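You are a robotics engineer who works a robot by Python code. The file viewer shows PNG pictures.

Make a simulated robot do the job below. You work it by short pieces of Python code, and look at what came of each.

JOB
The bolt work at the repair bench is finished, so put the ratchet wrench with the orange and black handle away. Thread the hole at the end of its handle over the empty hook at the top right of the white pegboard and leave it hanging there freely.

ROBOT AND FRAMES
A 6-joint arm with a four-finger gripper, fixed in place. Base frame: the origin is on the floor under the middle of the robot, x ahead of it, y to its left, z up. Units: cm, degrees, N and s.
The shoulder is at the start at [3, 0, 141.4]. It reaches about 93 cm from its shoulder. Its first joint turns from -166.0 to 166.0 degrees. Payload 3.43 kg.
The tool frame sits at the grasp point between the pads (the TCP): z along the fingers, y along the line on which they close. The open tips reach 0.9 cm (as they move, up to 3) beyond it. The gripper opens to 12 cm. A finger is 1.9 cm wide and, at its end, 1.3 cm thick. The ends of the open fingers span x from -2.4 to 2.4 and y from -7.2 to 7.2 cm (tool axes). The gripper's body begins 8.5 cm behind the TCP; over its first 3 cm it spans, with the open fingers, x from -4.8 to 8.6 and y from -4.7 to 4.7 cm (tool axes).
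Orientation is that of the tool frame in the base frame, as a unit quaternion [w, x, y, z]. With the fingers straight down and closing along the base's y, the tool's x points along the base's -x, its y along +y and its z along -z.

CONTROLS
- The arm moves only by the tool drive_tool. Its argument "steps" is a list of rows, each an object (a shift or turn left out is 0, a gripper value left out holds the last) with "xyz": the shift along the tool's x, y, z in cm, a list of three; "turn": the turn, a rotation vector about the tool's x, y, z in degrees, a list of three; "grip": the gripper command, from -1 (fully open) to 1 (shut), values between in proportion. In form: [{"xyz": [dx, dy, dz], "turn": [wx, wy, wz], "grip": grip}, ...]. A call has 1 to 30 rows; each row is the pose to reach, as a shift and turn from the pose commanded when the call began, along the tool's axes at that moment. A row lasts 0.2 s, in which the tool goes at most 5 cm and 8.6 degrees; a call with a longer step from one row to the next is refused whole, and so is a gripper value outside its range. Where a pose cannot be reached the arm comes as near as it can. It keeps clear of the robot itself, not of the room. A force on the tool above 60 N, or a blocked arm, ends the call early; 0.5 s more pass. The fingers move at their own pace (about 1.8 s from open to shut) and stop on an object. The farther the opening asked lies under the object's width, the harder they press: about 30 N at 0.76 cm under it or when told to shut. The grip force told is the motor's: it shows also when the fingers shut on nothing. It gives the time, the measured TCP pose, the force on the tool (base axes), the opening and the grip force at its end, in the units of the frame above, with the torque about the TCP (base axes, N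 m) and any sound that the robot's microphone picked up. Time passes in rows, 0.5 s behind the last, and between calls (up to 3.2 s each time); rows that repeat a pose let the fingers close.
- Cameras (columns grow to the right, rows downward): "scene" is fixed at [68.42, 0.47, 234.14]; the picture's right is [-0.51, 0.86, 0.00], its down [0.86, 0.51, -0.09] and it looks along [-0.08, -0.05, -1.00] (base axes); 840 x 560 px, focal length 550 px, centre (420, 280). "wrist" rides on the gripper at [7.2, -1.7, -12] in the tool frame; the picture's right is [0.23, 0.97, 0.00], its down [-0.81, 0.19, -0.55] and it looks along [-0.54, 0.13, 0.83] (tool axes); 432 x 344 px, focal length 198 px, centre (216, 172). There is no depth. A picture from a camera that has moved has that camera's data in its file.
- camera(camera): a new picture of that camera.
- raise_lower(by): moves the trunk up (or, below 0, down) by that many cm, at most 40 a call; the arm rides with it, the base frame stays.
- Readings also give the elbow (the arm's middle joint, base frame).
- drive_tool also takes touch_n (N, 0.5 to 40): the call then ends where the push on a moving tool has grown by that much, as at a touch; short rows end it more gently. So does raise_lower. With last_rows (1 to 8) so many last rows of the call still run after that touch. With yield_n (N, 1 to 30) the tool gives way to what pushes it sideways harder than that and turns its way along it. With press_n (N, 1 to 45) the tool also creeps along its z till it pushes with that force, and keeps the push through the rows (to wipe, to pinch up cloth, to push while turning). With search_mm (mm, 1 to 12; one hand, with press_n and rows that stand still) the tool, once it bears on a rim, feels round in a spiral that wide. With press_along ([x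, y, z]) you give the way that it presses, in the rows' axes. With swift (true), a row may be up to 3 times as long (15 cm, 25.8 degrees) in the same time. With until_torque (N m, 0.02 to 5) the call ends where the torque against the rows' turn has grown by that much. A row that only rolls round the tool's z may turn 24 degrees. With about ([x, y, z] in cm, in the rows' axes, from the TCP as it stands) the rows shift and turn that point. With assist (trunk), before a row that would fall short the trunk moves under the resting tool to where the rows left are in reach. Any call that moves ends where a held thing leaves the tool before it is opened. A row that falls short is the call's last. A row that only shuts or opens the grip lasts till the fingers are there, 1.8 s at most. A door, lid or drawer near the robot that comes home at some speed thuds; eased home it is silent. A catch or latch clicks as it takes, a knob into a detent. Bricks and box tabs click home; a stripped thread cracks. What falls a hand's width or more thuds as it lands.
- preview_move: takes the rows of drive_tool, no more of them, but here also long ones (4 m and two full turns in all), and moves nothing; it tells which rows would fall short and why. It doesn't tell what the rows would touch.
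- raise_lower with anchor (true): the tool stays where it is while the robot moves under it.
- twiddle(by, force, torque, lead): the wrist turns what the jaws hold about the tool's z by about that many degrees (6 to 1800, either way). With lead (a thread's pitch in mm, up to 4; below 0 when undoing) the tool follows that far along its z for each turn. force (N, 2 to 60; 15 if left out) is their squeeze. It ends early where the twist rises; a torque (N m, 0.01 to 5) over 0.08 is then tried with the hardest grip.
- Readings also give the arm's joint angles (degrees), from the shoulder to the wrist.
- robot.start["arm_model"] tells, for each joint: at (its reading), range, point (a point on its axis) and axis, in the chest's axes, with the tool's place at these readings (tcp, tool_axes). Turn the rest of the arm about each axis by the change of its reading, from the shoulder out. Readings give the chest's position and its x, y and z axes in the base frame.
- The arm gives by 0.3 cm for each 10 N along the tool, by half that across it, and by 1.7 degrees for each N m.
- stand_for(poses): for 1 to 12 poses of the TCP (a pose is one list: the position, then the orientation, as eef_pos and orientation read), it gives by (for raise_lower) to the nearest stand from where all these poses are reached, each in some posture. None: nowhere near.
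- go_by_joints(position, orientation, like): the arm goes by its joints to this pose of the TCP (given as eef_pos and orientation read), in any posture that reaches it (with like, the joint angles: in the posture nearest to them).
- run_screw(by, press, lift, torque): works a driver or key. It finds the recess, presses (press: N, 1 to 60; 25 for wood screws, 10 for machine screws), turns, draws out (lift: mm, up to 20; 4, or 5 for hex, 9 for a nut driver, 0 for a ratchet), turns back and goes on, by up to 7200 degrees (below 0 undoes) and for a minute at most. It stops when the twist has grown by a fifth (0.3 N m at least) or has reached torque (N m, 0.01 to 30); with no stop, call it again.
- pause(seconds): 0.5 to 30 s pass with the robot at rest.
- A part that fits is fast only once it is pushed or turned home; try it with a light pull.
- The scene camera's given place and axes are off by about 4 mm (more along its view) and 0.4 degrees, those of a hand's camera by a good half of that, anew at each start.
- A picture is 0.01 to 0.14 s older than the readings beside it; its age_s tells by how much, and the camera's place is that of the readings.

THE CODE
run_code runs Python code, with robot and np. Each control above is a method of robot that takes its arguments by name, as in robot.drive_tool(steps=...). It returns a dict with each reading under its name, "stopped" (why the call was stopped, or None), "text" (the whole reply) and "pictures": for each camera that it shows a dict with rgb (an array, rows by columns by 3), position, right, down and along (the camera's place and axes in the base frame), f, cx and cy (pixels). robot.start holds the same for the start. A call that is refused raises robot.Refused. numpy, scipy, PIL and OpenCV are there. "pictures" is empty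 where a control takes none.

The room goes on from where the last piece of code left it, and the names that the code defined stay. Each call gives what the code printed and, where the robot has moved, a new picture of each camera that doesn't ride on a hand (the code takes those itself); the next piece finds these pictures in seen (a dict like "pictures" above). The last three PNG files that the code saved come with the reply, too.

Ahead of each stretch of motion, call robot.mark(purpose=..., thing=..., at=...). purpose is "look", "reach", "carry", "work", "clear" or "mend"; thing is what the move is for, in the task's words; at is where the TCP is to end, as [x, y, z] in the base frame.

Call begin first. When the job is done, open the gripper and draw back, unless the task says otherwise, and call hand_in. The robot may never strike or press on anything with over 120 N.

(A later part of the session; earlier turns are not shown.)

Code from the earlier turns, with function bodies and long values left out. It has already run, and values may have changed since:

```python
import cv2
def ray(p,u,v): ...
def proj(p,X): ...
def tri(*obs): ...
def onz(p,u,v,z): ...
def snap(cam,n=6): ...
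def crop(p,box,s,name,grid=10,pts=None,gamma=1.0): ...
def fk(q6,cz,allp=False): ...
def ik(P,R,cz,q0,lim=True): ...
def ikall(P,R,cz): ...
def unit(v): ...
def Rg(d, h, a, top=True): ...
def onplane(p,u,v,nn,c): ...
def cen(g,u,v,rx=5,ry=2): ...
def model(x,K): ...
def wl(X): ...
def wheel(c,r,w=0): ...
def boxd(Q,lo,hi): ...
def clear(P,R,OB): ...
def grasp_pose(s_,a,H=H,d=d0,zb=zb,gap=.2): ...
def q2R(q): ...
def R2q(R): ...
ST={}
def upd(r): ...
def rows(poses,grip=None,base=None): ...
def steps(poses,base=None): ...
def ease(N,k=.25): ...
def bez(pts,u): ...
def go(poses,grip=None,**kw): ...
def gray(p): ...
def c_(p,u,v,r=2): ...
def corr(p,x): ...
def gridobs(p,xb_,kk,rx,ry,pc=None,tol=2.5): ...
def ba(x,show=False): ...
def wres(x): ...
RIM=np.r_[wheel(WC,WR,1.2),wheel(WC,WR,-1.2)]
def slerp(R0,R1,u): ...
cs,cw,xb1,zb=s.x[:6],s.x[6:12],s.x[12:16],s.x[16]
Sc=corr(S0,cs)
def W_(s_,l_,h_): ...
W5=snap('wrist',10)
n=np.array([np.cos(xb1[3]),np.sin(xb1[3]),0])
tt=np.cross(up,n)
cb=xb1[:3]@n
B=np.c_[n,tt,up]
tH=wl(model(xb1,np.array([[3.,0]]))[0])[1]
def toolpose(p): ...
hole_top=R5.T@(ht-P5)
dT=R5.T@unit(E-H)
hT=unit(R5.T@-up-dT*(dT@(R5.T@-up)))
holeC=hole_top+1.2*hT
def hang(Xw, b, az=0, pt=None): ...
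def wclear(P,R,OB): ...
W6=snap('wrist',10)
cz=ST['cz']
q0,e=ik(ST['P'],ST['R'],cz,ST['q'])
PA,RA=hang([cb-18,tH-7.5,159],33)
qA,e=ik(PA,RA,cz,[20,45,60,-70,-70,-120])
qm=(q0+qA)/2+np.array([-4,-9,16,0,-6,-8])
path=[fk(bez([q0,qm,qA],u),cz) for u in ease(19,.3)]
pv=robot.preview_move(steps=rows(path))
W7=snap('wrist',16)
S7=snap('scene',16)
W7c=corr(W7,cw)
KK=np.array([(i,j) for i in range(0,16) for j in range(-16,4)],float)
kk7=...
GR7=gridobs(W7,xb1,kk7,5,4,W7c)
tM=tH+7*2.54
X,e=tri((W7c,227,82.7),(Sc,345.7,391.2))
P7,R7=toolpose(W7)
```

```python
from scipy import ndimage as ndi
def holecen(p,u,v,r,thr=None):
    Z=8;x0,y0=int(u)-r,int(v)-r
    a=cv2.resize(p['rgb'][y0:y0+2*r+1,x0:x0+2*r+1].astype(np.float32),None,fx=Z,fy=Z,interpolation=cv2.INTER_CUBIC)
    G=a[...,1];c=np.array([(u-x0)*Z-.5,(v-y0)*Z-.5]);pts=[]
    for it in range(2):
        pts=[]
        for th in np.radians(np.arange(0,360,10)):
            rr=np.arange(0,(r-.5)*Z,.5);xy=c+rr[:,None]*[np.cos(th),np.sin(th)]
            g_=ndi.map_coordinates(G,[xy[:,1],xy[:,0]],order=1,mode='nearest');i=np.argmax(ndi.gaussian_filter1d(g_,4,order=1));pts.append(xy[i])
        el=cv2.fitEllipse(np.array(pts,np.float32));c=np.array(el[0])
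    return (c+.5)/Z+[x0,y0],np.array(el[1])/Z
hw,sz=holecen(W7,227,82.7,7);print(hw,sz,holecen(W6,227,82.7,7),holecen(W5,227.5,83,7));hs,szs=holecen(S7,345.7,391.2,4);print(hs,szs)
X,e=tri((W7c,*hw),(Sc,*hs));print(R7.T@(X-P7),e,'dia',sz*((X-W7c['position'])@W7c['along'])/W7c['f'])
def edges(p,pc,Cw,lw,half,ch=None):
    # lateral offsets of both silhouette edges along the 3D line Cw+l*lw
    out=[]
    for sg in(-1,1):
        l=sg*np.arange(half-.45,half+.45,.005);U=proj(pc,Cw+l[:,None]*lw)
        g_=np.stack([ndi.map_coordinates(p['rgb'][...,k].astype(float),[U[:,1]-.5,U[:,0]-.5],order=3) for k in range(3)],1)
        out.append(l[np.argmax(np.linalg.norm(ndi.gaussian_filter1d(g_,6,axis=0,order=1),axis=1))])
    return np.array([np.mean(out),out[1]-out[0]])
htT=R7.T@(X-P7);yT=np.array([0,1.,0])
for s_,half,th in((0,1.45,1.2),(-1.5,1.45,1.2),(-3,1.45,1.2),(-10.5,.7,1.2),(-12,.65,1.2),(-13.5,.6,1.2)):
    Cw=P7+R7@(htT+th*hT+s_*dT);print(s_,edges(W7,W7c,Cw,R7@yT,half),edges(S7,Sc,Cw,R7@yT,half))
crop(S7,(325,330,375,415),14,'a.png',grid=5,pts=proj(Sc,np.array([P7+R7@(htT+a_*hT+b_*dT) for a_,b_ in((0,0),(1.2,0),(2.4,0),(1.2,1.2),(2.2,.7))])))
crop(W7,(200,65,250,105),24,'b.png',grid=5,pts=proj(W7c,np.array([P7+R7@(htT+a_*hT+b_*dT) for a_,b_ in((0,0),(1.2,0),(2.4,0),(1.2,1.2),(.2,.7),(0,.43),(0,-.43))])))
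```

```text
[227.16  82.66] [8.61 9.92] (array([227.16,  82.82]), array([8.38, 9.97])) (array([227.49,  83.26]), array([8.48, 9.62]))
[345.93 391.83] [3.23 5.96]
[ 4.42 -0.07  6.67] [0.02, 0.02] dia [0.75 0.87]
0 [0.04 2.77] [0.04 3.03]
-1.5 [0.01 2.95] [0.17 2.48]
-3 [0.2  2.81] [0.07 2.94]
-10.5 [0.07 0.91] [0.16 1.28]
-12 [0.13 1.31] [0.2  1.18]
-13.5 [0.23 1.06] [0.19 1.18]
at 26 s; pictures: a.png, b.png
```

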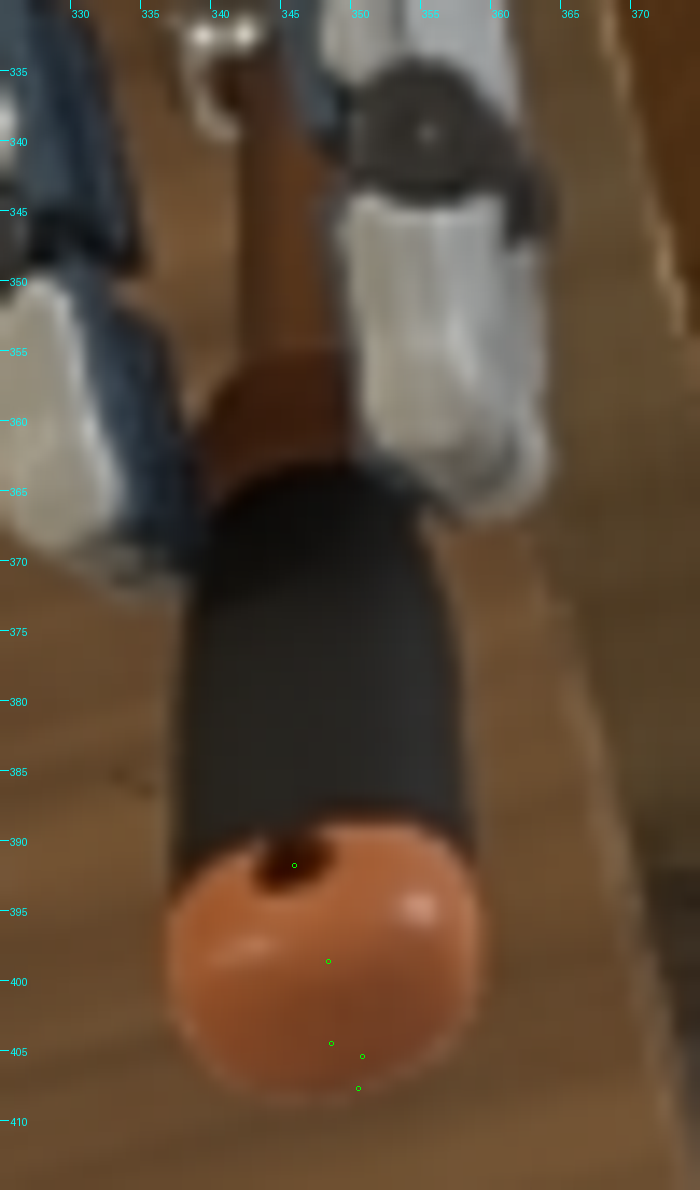

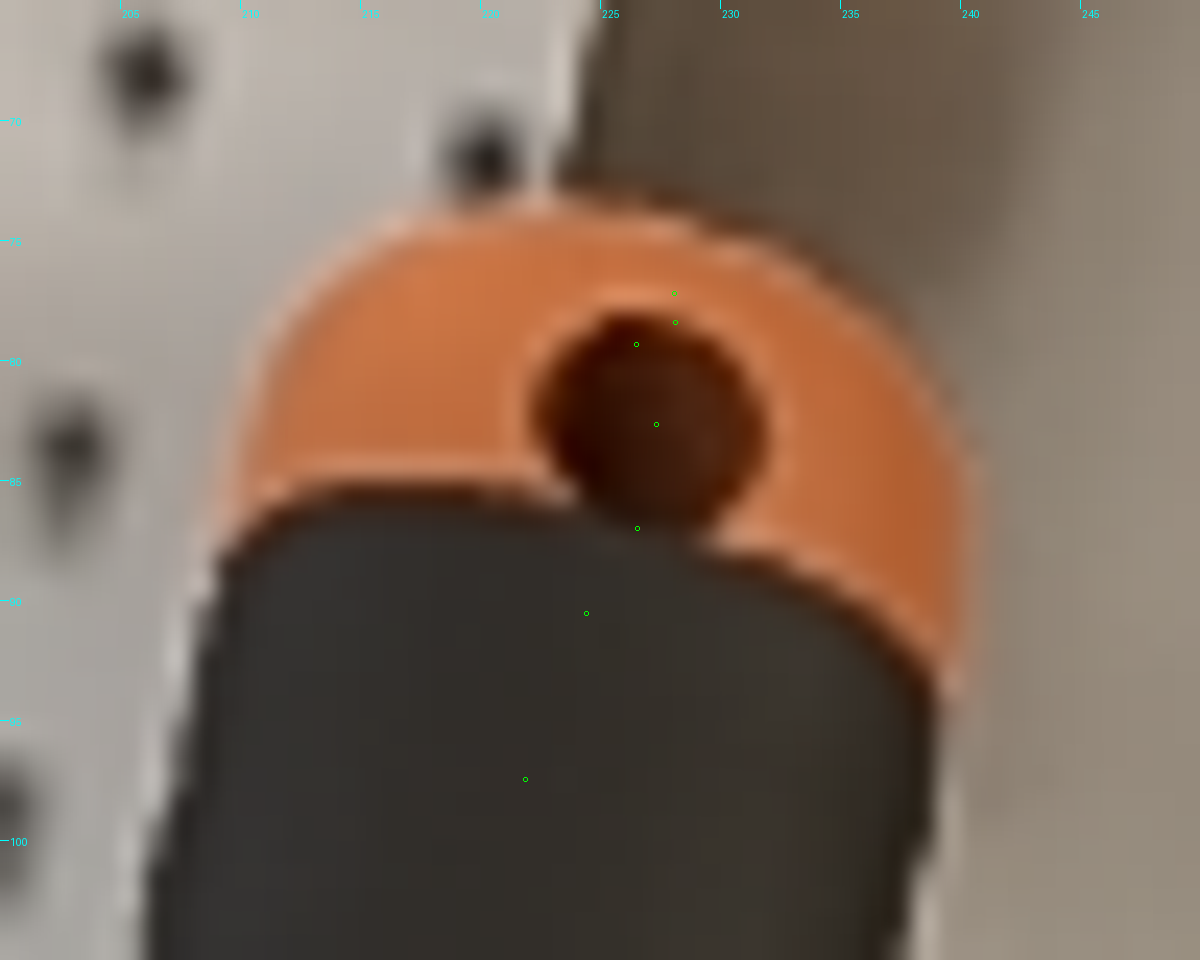

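```python
print('shelf corner',wl(onplane(W7c,279,36,n,cb+1.5)))
dT=unit(dT+np.array([0,-.01,0]));hT=hT+np.array([0,.02,0]);hT=unit(hT-dT*(dT@hT))
holeC=htT+1.18*hT
TIP=np.array([cb-8.4,tH,162.33]);TA=62;ut=np.array([-np.cos(np.radians(TA)),0,np.sin(np.radians(TA))])
BEND=TIP-2.22*ut;print(BEND-[cb,tH,0])
P7,R7=toolpose(W7);base=(PA,RA);print(P7-PA,ST['P']-PA)
X0=wl(PA+RA@holeC);X1=TIP+2.0*ut
P1,R1=hang(X1,58)
path=[]
for u in ease(12,.4):
    Xw=bez([X0,X1+np.array([-2.5,-.5,1.5]),X1],u);R=slerp(RA,R1,u);path.append((B@Xw-R@holeC,R))
q=ST['q']
for P,R in path:
    q,e=ik(P,R,cz,q);print(wl(P+R@holeC)-TIP,q.round(),round(e,2),round(wclear(P,R,(B@TIP)[None]),1))
ST['cmd']=((P7+PA)/2,slerp(RA,R7,.5))
go(path);ST['cmd']=path[-1]
def look(tag=None,n_=12):
    W=snap('wrist',n_);S=snap('scene',n_);Wc=corr(W,cw);P,R=toolpose(W)
    hw_,sw=holecen(W,*LK.get('hw',hw),7);g_=proj(Sc,P+R@htT);hs_,ss=holecen(S,*g_,5)
    X,e=tri((Wc,*hw_),(Sc,*hs_))
    print('hw',hw_,sw,'hs',hs_,ss,'pred',g_,'tool',R.T@(X-P),e)
    Pc,Rc=ST['cmd'] or (ST['P'],ST['R'])
    print('near mouth rel tip: seen',wl(X)-TIP,'cam pose',wl(P+R@htT)-TIP,'cmd',wl(Pc+Rc@htT)-TIP,'axis',wl(R@hT).round(3).tolist())
    LK.update(W=W,S=S,Wc=Wc,P=P,R=R,X=X)
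    hk=np.array([B@x for x in(TIP,BEND,np.array([cb-.3,tH,160.15]))])
    crop(W,(170,50,280,160),10,'a.png',pts=proj(Wc,hk))
    crop(S,(385,425,460,535),10,'b.png',pts=np.r_[proj(Sc,hk),[hs_]])
LK={}
look();W8,S8=LK['W'],LK['S']
```

```text
shelf corner [ 75.05 -68.26 170.05]
[ -7.36   0.   160.37]
[ 0.21 -0.03  0.14] [0.06 0.16 0.13]
[-9.46 -7.23 -3.05] [  23.   50.   58.  -72.  -73. -113.] 0.0 10.1
[-8.79 -6.49 -2.37] [  23.   48.   58.  -74.  -72. -111.] 0.0 9.0
[-7.79 -5.43 -1.41] [  22.   46.   59.  -76.  -70. -109.] 0.0 7.5
[-6.63 -4.23 -0.38] [  21.   44.   59.  -79.  -68. -106.] 0.0 5.8
[-5.46 -3.09  0.54] [  19.   42.   58.  -83.  -65. -101.] 0.0 4.3
[-4.38 -2.12  1.25] [ 18.  40.  56. -88. -64. -96.] 0.0 3.1
[-3.4  -1.34  1.73] [ 17.  40.  53. -93. -62. -91.] 0.0 2.2
[-2.54 -0.73  1.99] [ 16.  40.  50. -98. -62. -85.] 0.0 1.6
[-1.83 -0.33  2.04] [  15.   41.   45. -103.  -62.  -80.] 0.0 1.2
[-1.33 -0.11  1.94] [  15.   42.   41. -107.  -63.  -75.] 0.0 0.8
[-1.04 -0.02  1.82] [  14.   43.   38. -109.  -63.  -72.] 0.0 0.5
[-0.94  0.    1.77] [  14.   43.   37. -110.  -64.  -71.] 0.0 0.4
time_s: 28.7
eef_pos: [76.54, 3.1, 162.36]
orientation: [-0.247, 0.726, 0.297, 0.568]
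wrist_force: [-0.4, -0.2, -1.9]
moment: [0.04, -0.04, -0.02]
width: 2.26
grip_force: 30.2
joint angles: [14.1, 42.8, 0.0, 38.1, -110.0, -63.6, -71.4]
elbow: [29.15, -6.34, 159.36]
joints allow a turn about the tool's z of: [240.0, -100.0]
trunk travel left (down, up): [-27.1, 16.9]
chest position: [-0.01, 0.05, 135.9]
chest axes: [[1.0, 0.0, -0.0003], [0.0, 1.0, 0.0], [0.0003, 0.0, 1.0]]
err [-0.    0.07  0.01] [0.21 0.2  0.04]
hw [227.09  82.62] [8.7  9.99] hs [418.05 453.88] [6.3  6.69] pred [419.3 453.7] tool [ 4.42 -0.    6.66] [0.09, 0.09]
near mouth rel tip: seen [-1.57  0.05  2.7 ] cam pose [-1.56  0.11  2.7 ] cmd [-1.56  0.    2.77] axis [0.53, 0.005, -0.848]
at 29 s; pictures: scene, a.png, b.png
```

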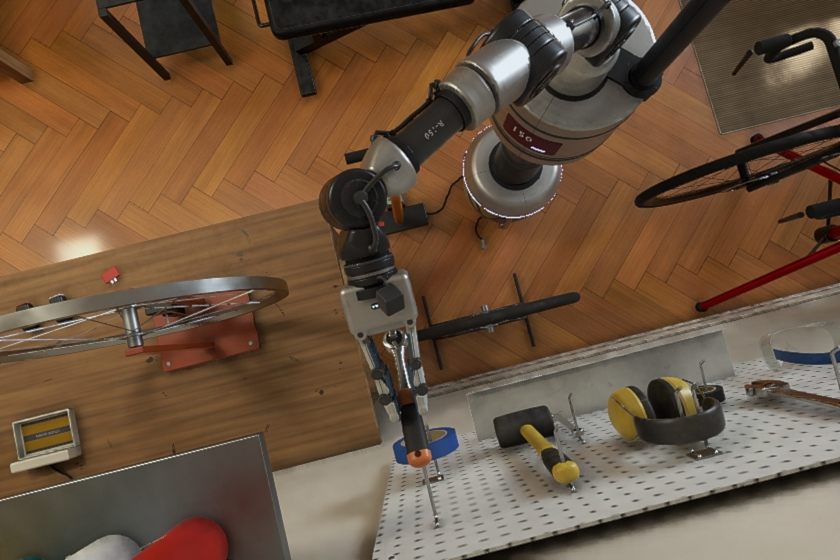

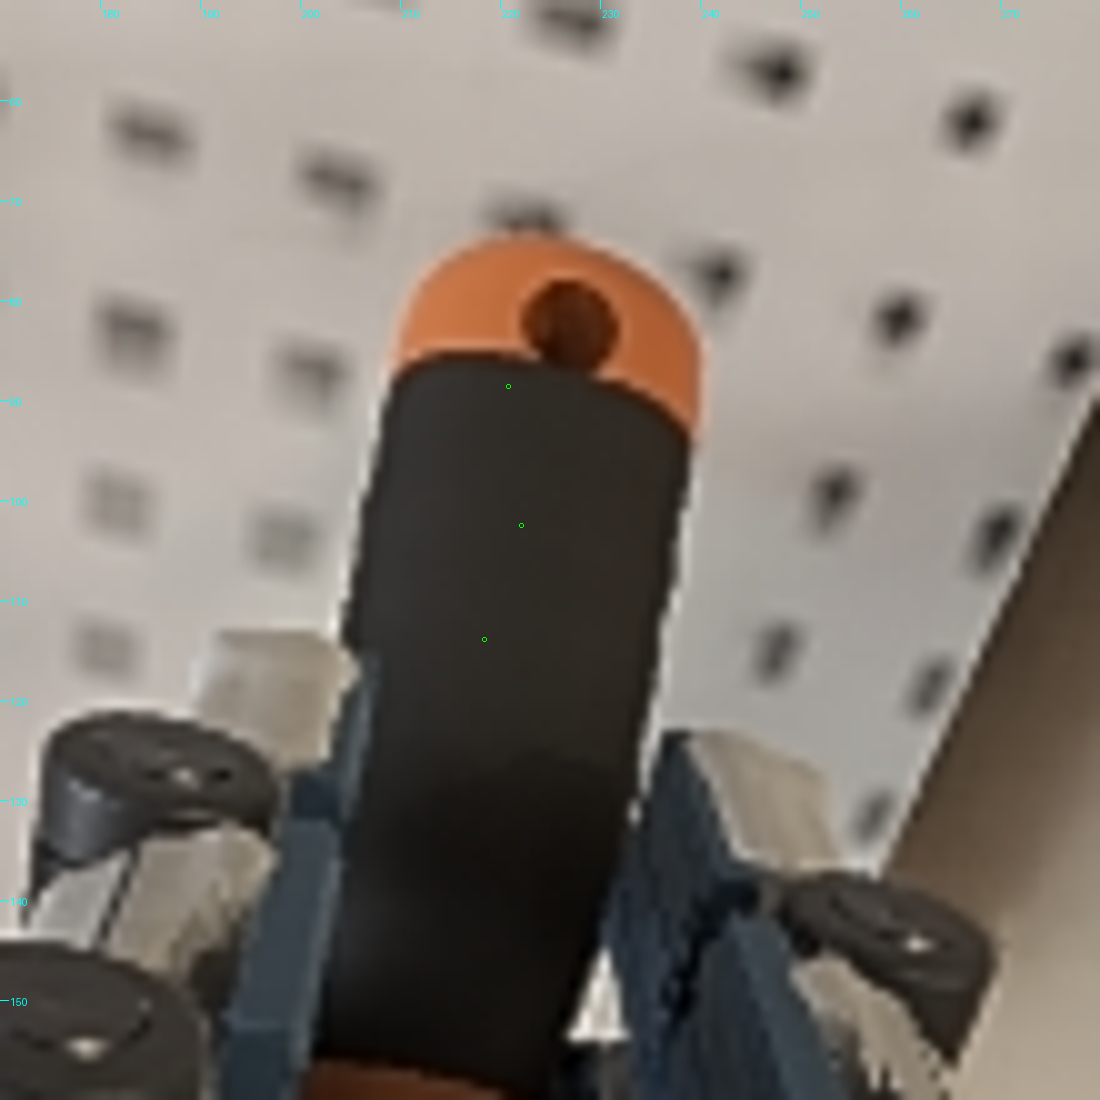

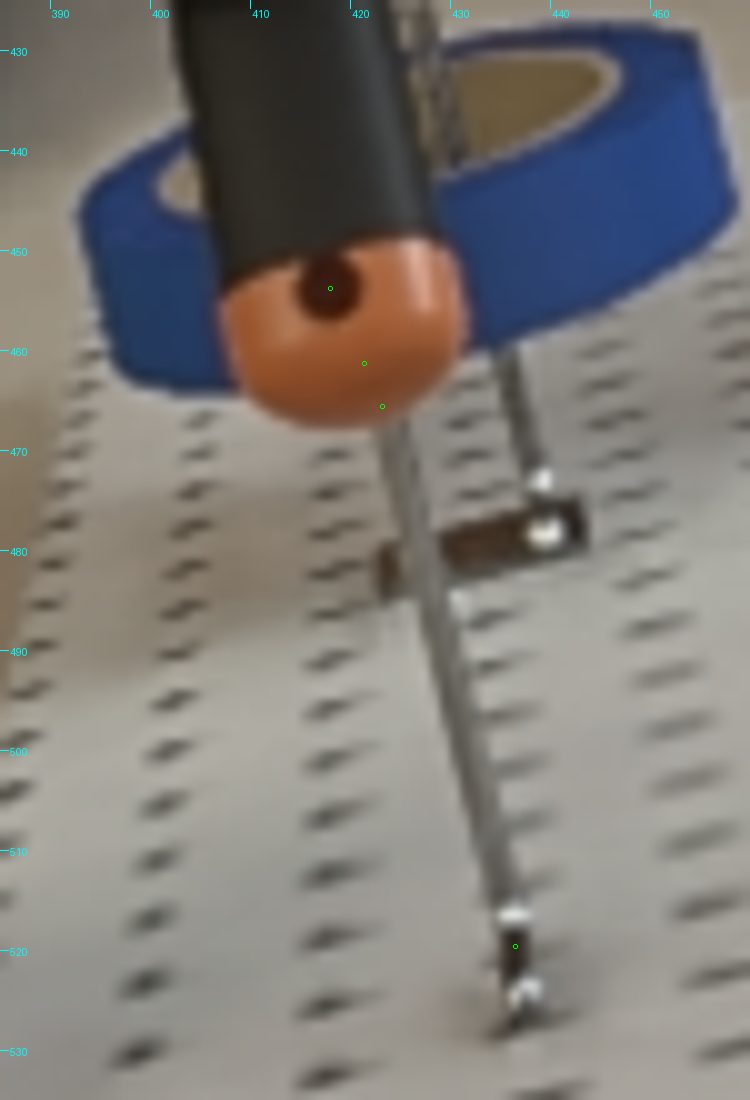

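```python
print('scene only',wl(onz(Sc,418.05,453.88,165.06))-TIP, 'tip',wl(onz(Sc,421.7,461.4,162.33))-TIP)
Cw=B@(TIP+np.array([-.94,-.05,1.72]));print(edges(S8,Sc,Cw,tt,1.45))
OFF=np.array([0,.04,.03])
poses=[hang(TIP+OFF+s_*ut,b_) for s_,b_ in((1.6,58),(1.2,58),(.8,58),(.4,58),(0,58),(-.4,58),(-.8,57.5),(-1.15,57))]
robot.mark(purpose='work',thing='ratchet wrench, hole over the hook',at=poses[-1][0].tolist())
r=go(poses,touch_n=3.5)
ST['cmd']=None if r['stopped'] else poses[-1]
look()
```

```text
scene only [-1.58 -0.04  2.73] tip [0.02 0.03 0.  ]
[0.02 2.98]
time_s: 30.8
eef_pos: [77.45, 4.16, 159.49]
orientation: [-0.249, 0.721, 0.298, 0.574]
wrist_force: [0.0, -0.2, -2.1]
moment: [0.04, -0.05, 0.01]
width: 2.26
grip_force: 30.1
joint angles: [12.9, 42.4, 0.0, 44.6, -106.3, -60.3, -78.1]
elbow: [29.04, -6.01, 159.54]
joints allow a turn about the tool's z of: [250.0, -90.0]
trunk travel left (down, up): [-27.1, 16.9]
chest position: [-0.03, 0.06, 135.9]
chest axes: [[1.0, 0.0, -0.0001], [0.0, 1.0, 0.0], [0.0001, 0.0, 1.0]]
err [-0.13  0.03  0.04] [-0.06  0.12  0.26]
hw [227.2   82.46] [ 8.79 10.04] hs [421.66 459.35] [5.46 6.79] pred [422.44 460.04] tool [ 4.45 -0.05  6.54] [0.05, 0.05]
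near mouth rel tip: seen [-0.23  0.14  0.05] cam pose [-0.12  0.16 -0.01] cmd [-0.1   0.04  0.  ] axis [0.541, 0.002, -0.841]
at 31 s; pictures: scene, a.png, b.png
```

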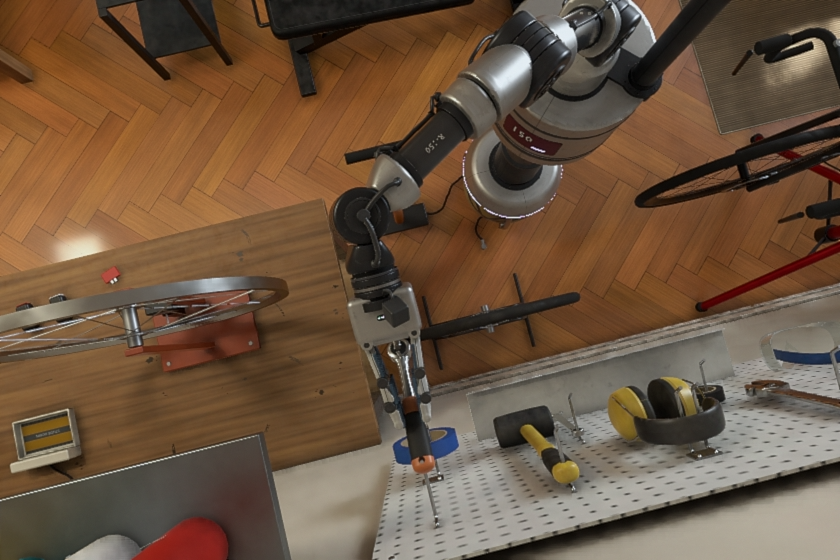

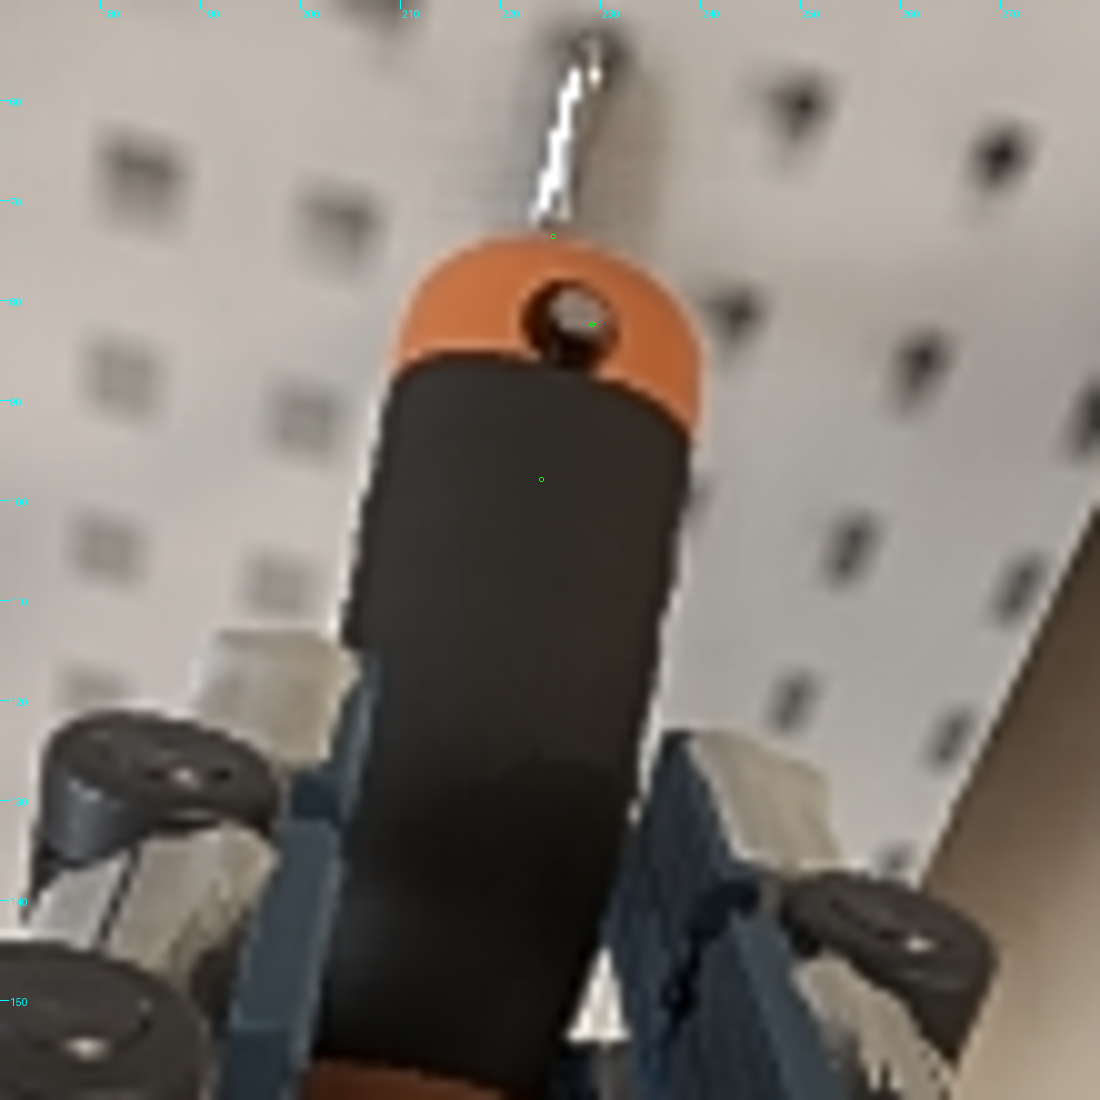

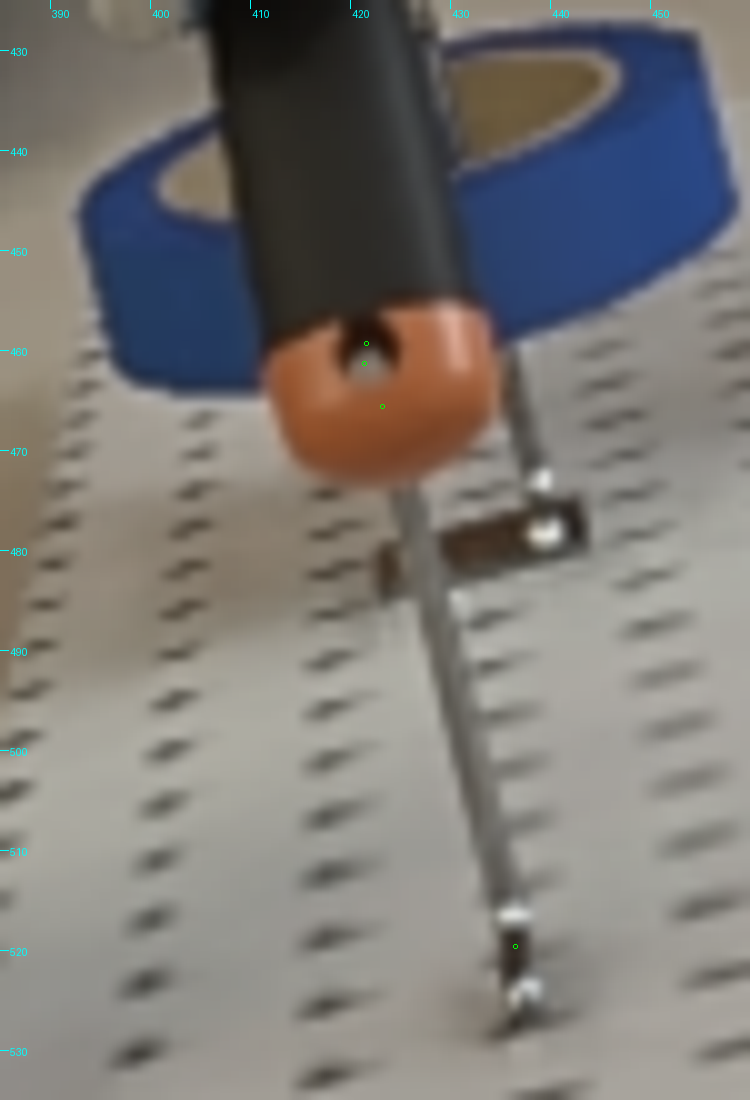

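```python
ua=np.array([np.cos(np.radians(2.5)),0,-np.sin(np.radians(2.5))])
def wire(s): return BEND+(s*ua if s>0 else -s*ut)
def thread(s,half=1.1):
    a_,b_=wire(s-half),wire(s+half);dv=unit(b_-a_);m=(a_+b_)/2
    if abs(s)<half:
        v=BEND-m;v=v-dv*(v@dv);m=m+.47*v
    return m,np.degrees(np.arctan2(-dv[2],dv[0]))
OFF=np.array([.08,0,0.])
ss=np.array([-.9,-.7,-.5,-.3,-.15,0,.15,.3,.5,.7,.9,1.2])
pl=[thread(s_) for s_ in ss];pl=[(m,float(np.clip(b_,10,55))) for m,b_ in pl]
for m,b_ in pl: print(m-BEND,round(b_,1))
poses=[hang(m+OFF,b_) for m,b_ in pl]
robot.mark(purpose='work',thing='ratchet wrench, hole over the hook',at=poses[-1][0].tolist())
r=go(poses,touch_n=5)
ST['cmd']=None if r['stopped'] else poses[-1]
def where():
    print('hole centre rel bend',wl(ST['P']+ST['R']@holeC)-BEND,'b',np.degrees(np.arcsin(-(ST['R']@hT)[2])),'F',wl(ST['r']['wrist_force']),'M',wl(ST['r']['moment']))
where();look()
```

```text
[-0.43  0.    0.84] 55.0
[-0.34  0.    0.7 ] 52.2
[-0.22  0.    0.56] 46.8
[-0.08  0.    0.42] 41.1
[0.03 0.   0.33] 36.7
[0.15 0.   0.24] 32.3
[0.28 0.   0.17] 27.8
[0.42 0.   0.11] 23.4
[0.6  0.   0.04] 17.7
[ 0.77  0.   -0.  ] 12.3
[ 0.94  0.   -0.03] 10.0
[ 1.2   0.   -0.05] 10.0
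time_s: 32.9
eef_pos: [78.27, 5.0, 157.03]
orientation: [-0.286, 0.638, 0.263, 0.665]
wrist_force: [-0.6, -2.7, -1.3]
moment: [0.06, 0.0, 0.01]
width: 2.26
grip_force: 29.8
joint angles: [12.3, 42.4, 0.0, 60.4, -78.9, -59.5, -105.8]
elbow: [28.74, -5.8, 159.5]
joints allow a turn about the tool's z of: [270.0, -60.0]
trunk travel left (down, up): [-27.0, 17.0]
chest position: [-0.05, -0.0, 135.9]
chest axes: [[1.0, 0.0, 0.0], [0.0, 1.0, 0.0004], [0.0, -0.0004, 1.0]]
stopped in row 5: the force on the tool changed by as much as was asked; the commanded pose now lies on the row's line, as far along as the tool got
err [-3.38 -3.18  3.93] [-22.59  22.45   0.05]
hole centre rel bend [-0.17  0.16  0.6 ] b 41.84492746146392 F [-2.34 -1.48 -1.3 ] M [ 0.04 -0.04  0.01]
hw [226.9   82.61] [ 9.23 10.73] hs [421.92 460.03] [4.88 6.64] pred [422.36 459.26] tool [ 4.4  -0.05  6.76] [0.06, 0.06]
near mouth rel tip: seen [-0.01  0.13 -0.53] cam pose [-0.1   0.15 -0.52] cmd [-0.01  0.16 -0.57] axis [0.745, 0.001, -0.667]
at 33 s; pictures: scene, a.png, b.png
```

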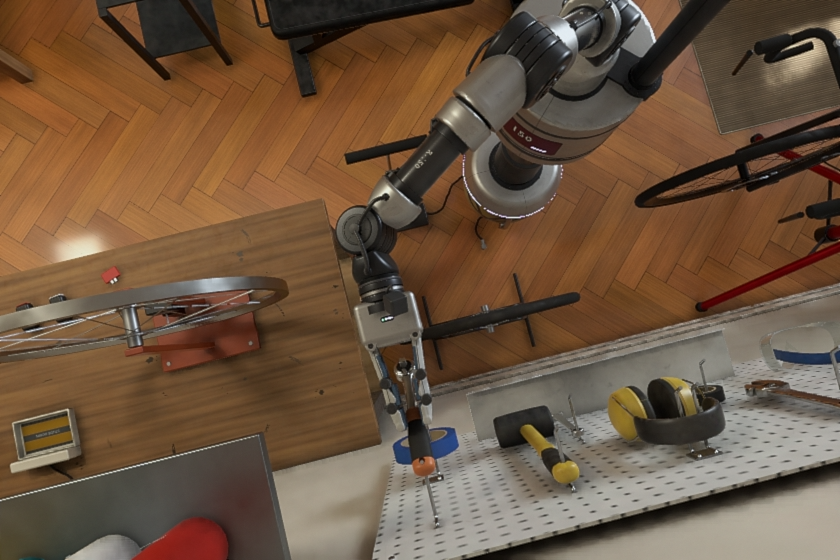

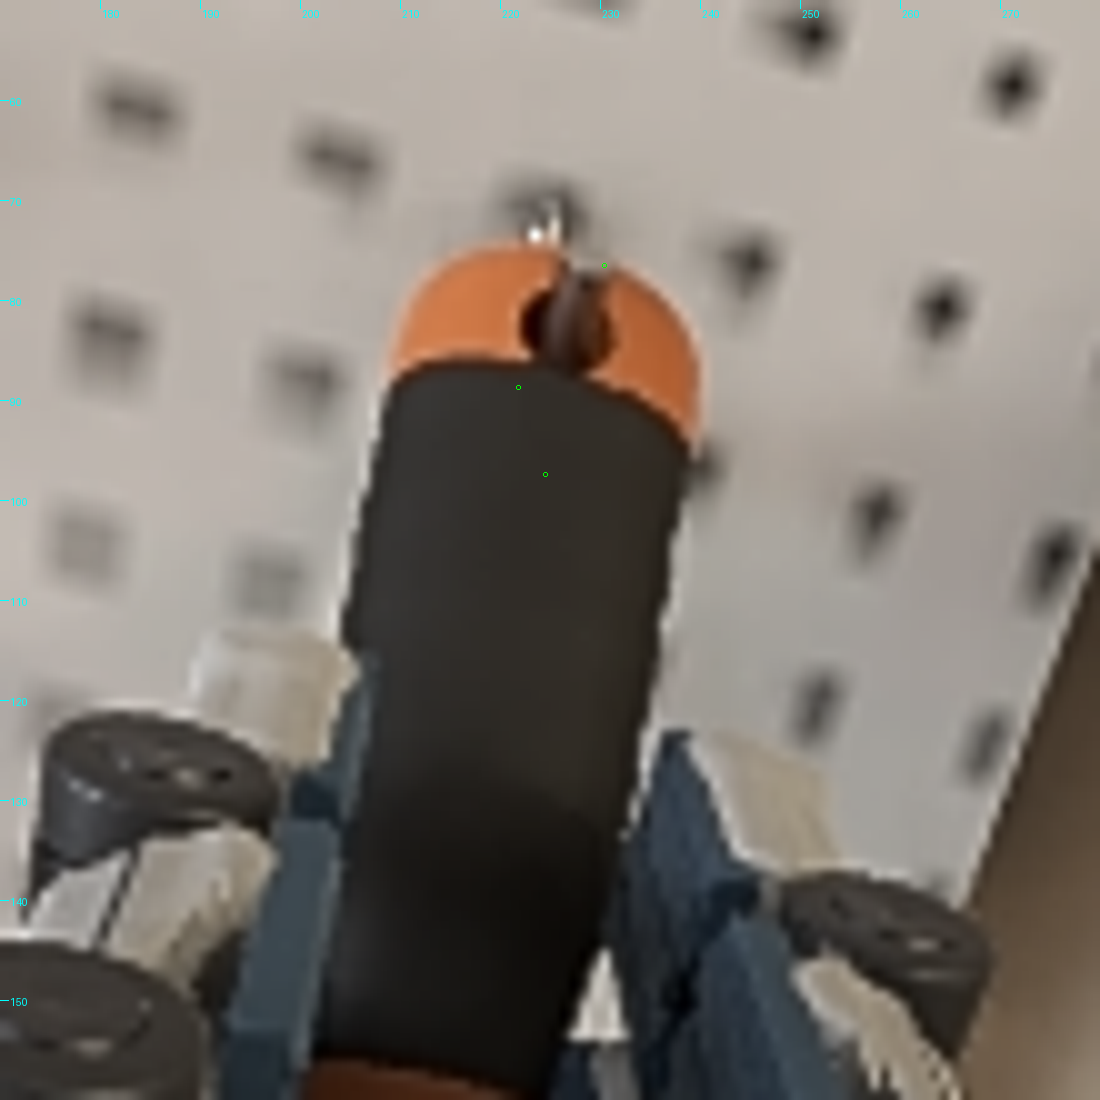

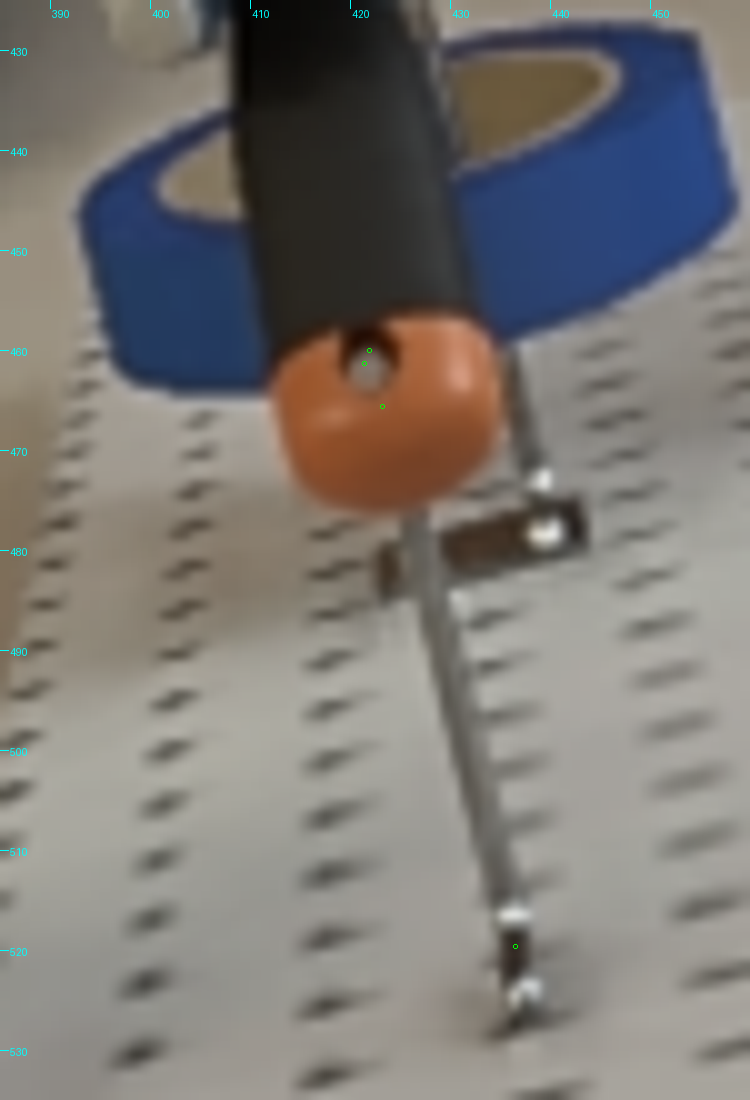

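```python
r=upd(robot.pause(seconds=1.0));print(r['text']);where()
W9,S9=LK['W'],LK['S']
crop(W9,(205,62,250,100),26,'a.png',grid=5,gamma=.7)
crop(S9,(405,450,440,482),30,'b.png',grid=5,gamma=.7)
```

```text
time_s: 33.9
eef_pos: [78.26, 5.02, 157.02]
orientation: [-0.286, 0.638, 0.261, 0.666]
wrist_force: [-1.9, -2.0, -2.0]
mean force: [-1.12, -2.13, -1.36]
moment: [0.03, 0.0, -0.03]
width: 2.26
grip_force: 29.8
joint angles: [12.3, 42.3, 0.0, 60.6, -78.7, -59.5, -105.9]
elbow: [29.0, -5.64, 159.61]
trunk travel left (down, up): [-27.0, 17.0]
chest position: [-0.05, -0.0, 135.9]
chest axes: [[1.0, 0.0, 0.0], [0.0, 1.0, 0.0004], [0.0, -0.0004, 1.0]]
hole centre rel bend [-0.18  0.15  0.61] b 41.71000072296112 F [-2.76 -0.06 -2.  ] M [ 0.02 -0.02 -0.03]
at 34 s; pictures: scene, a.png, b.png
```

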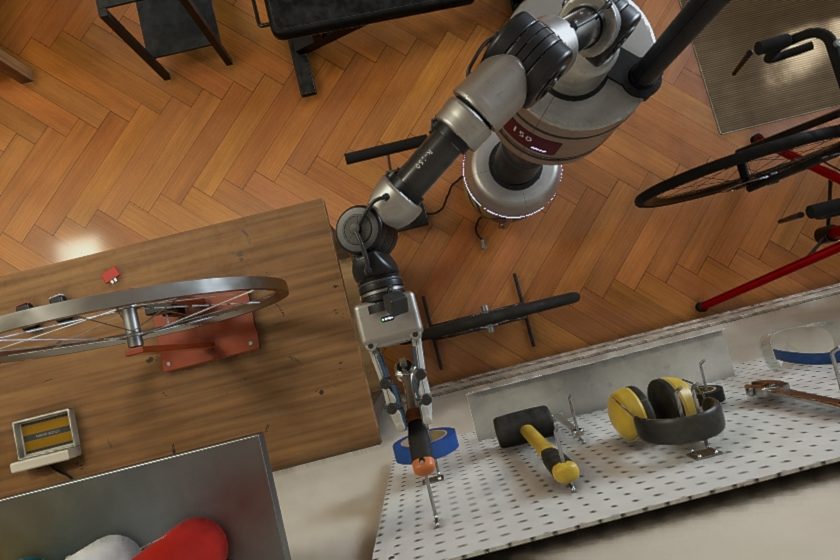

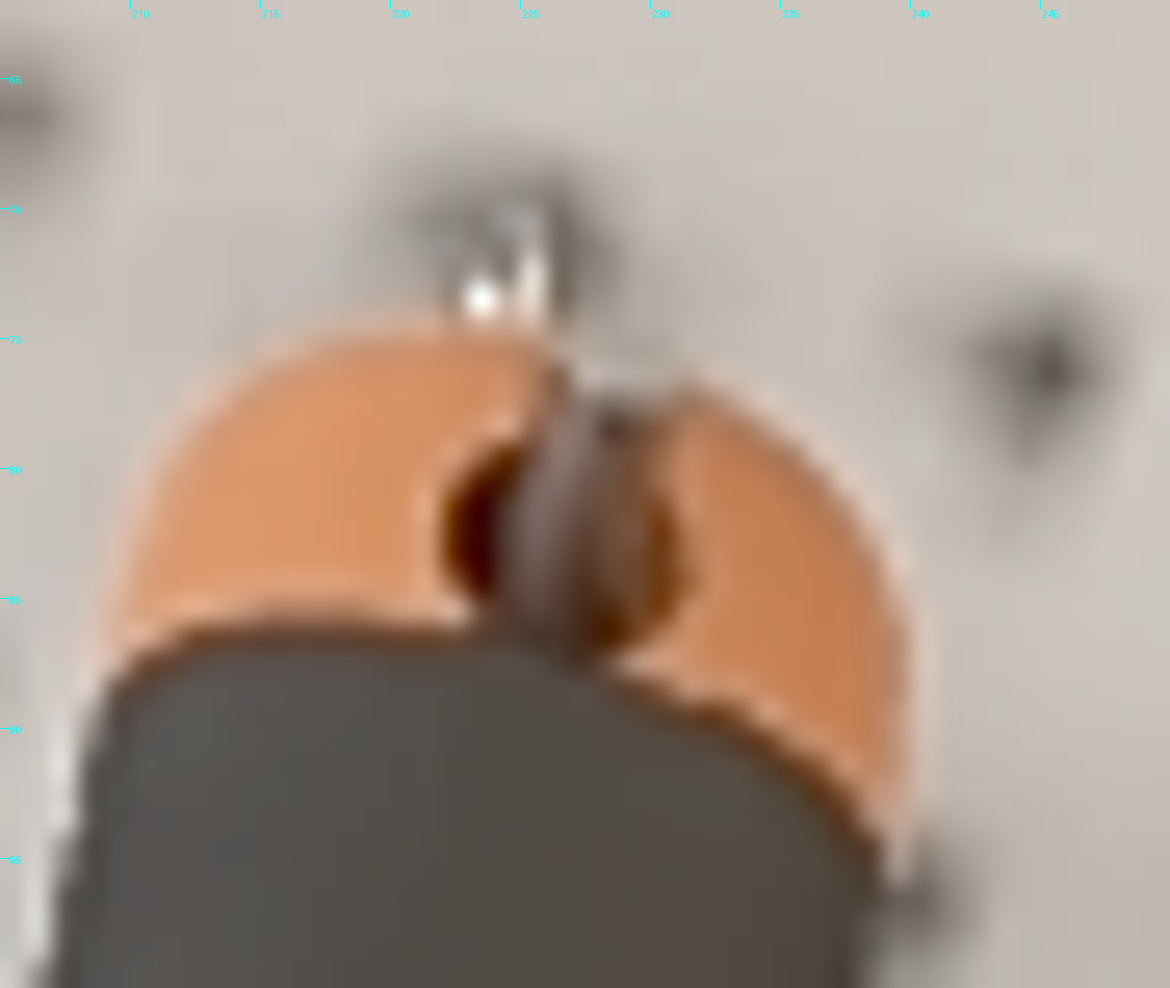

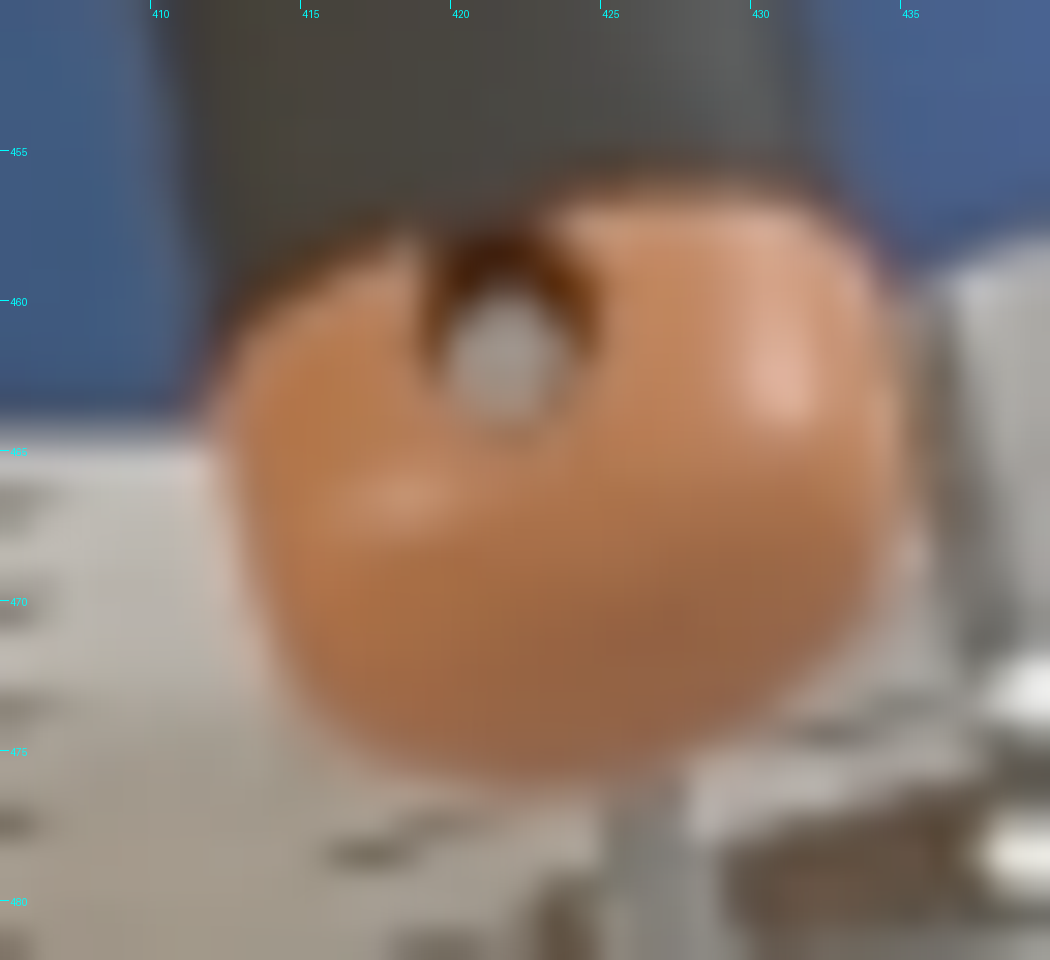

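```python
def hd(b): b=np.radians(b);return np.array([np.cos(b),0,-np.sin(b)]),np.array([np.sin(b),0,np.cos(b)])
APX=BEND+.11*hd(42)[1]+np.array([0,.09,0])+.05*hd(42)[0]
def bp(x,o,b): h,d=hd(b);return hang(APX-x*h+o*d,b)
def where():
    r=ST['r'];b=np.degrees(np.arcsin(-(ST['R']@hT)[2]));h,d=hd(b);c=wl(ST['P']+ST['R']@holeC)-APX
    Fw=wl(r.get('mean force',r['wrist_force']))+[0,0,2.2];com=-4.3*d+2.3*h
    M=wl(r['moment'])-np.cross(com/100,[0,0,-2.2])-np.cross(wl(ST['R']@holeC)/100,Fw)
    print('x %.2f o %.2f t %.2f b %.1f | Fh %.1f Fd %.1f Ft %.1f | couple'%(-c@h,c@d,c[1],b,Fw@h,Fw@d,Fw[1]),M,'| rel bend',c+APX-BEND)
where()
ST['cmd']=None
poses=[bp(*a_) for a_ in((.52,.16,45),(.4,.15,45),(.3,.17,44),(.2,.19,41),(.1,.2,37))]
r=go(poses,touch_n=6)
ST['cmd']=None if r['stopped'] else poses[-1]
where()
def look2():
    W=snap('wrist',10);S=snap('scene',10);LK.update(W=W,S=S)
    P,R=toolpose(W);print('cam: centre rel bend',wl(P+R@holeC)-BEND)
    crop(W,(195,50,260,110),16,'a.png',grid=5,gamma=.7);crop(S,(400,445,450,495),18,'b.png',grid=5,gamma=.7)
look2()
```

```text
x 0.59 o 0.23 t 0.06 b 41.7 | Fh -2.3 Fd -0.9 Ft -0.7 | couple [-0.01  0.16  0.02] | rel bend [-0.18  0.15  0.61]
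time_s: 35.6
eef_pos: [78.34, 4.98, 157.03]
orientation: [-0.288, 0.632, 0.264, 0.669]
wrist_force: [-3.7, -2.7, -2.2]
moment: [-0.01, 0.01, 0.1]
width: 2.26
grip_force: 30.3
joint angles: [12.4, 43.4, 0.0, 59.5, -78.3, -60.3, -106.3]
elbow: [29.5, -5.61, 159.11]
joints allow a turn about the tool's z of: [280.0, -60.0]
trunk travel left (down, up): [-27.1, 16.9]
chest position: [-0.1, -0.07, 135.98]
chest axes: [[1.0, 0.0, 0.0004], [0.0, 1.0, 0.0003], [-0.0004, -0.0003, 1.0]]
stopped in row 5: the force on the tool changed by as much as was asked; the commanded pose now lies on the row's line, as far along as the tool got
err [-0.46 -0.46  0.94] [-3.04  2.71  0.31]
x 0.66 o 0.29 t 0.06 b 41.1 | Fh -3.4 Fd -3.0 Ft 0.7 | couple [0.03 0.22 0.04] | rel bend [-0.19  0.15  0.7 ]
cam: centre rel bend [-0.18  0.08  0.6 ]
at 36 s; pictures: scene, a.png, b.png
```

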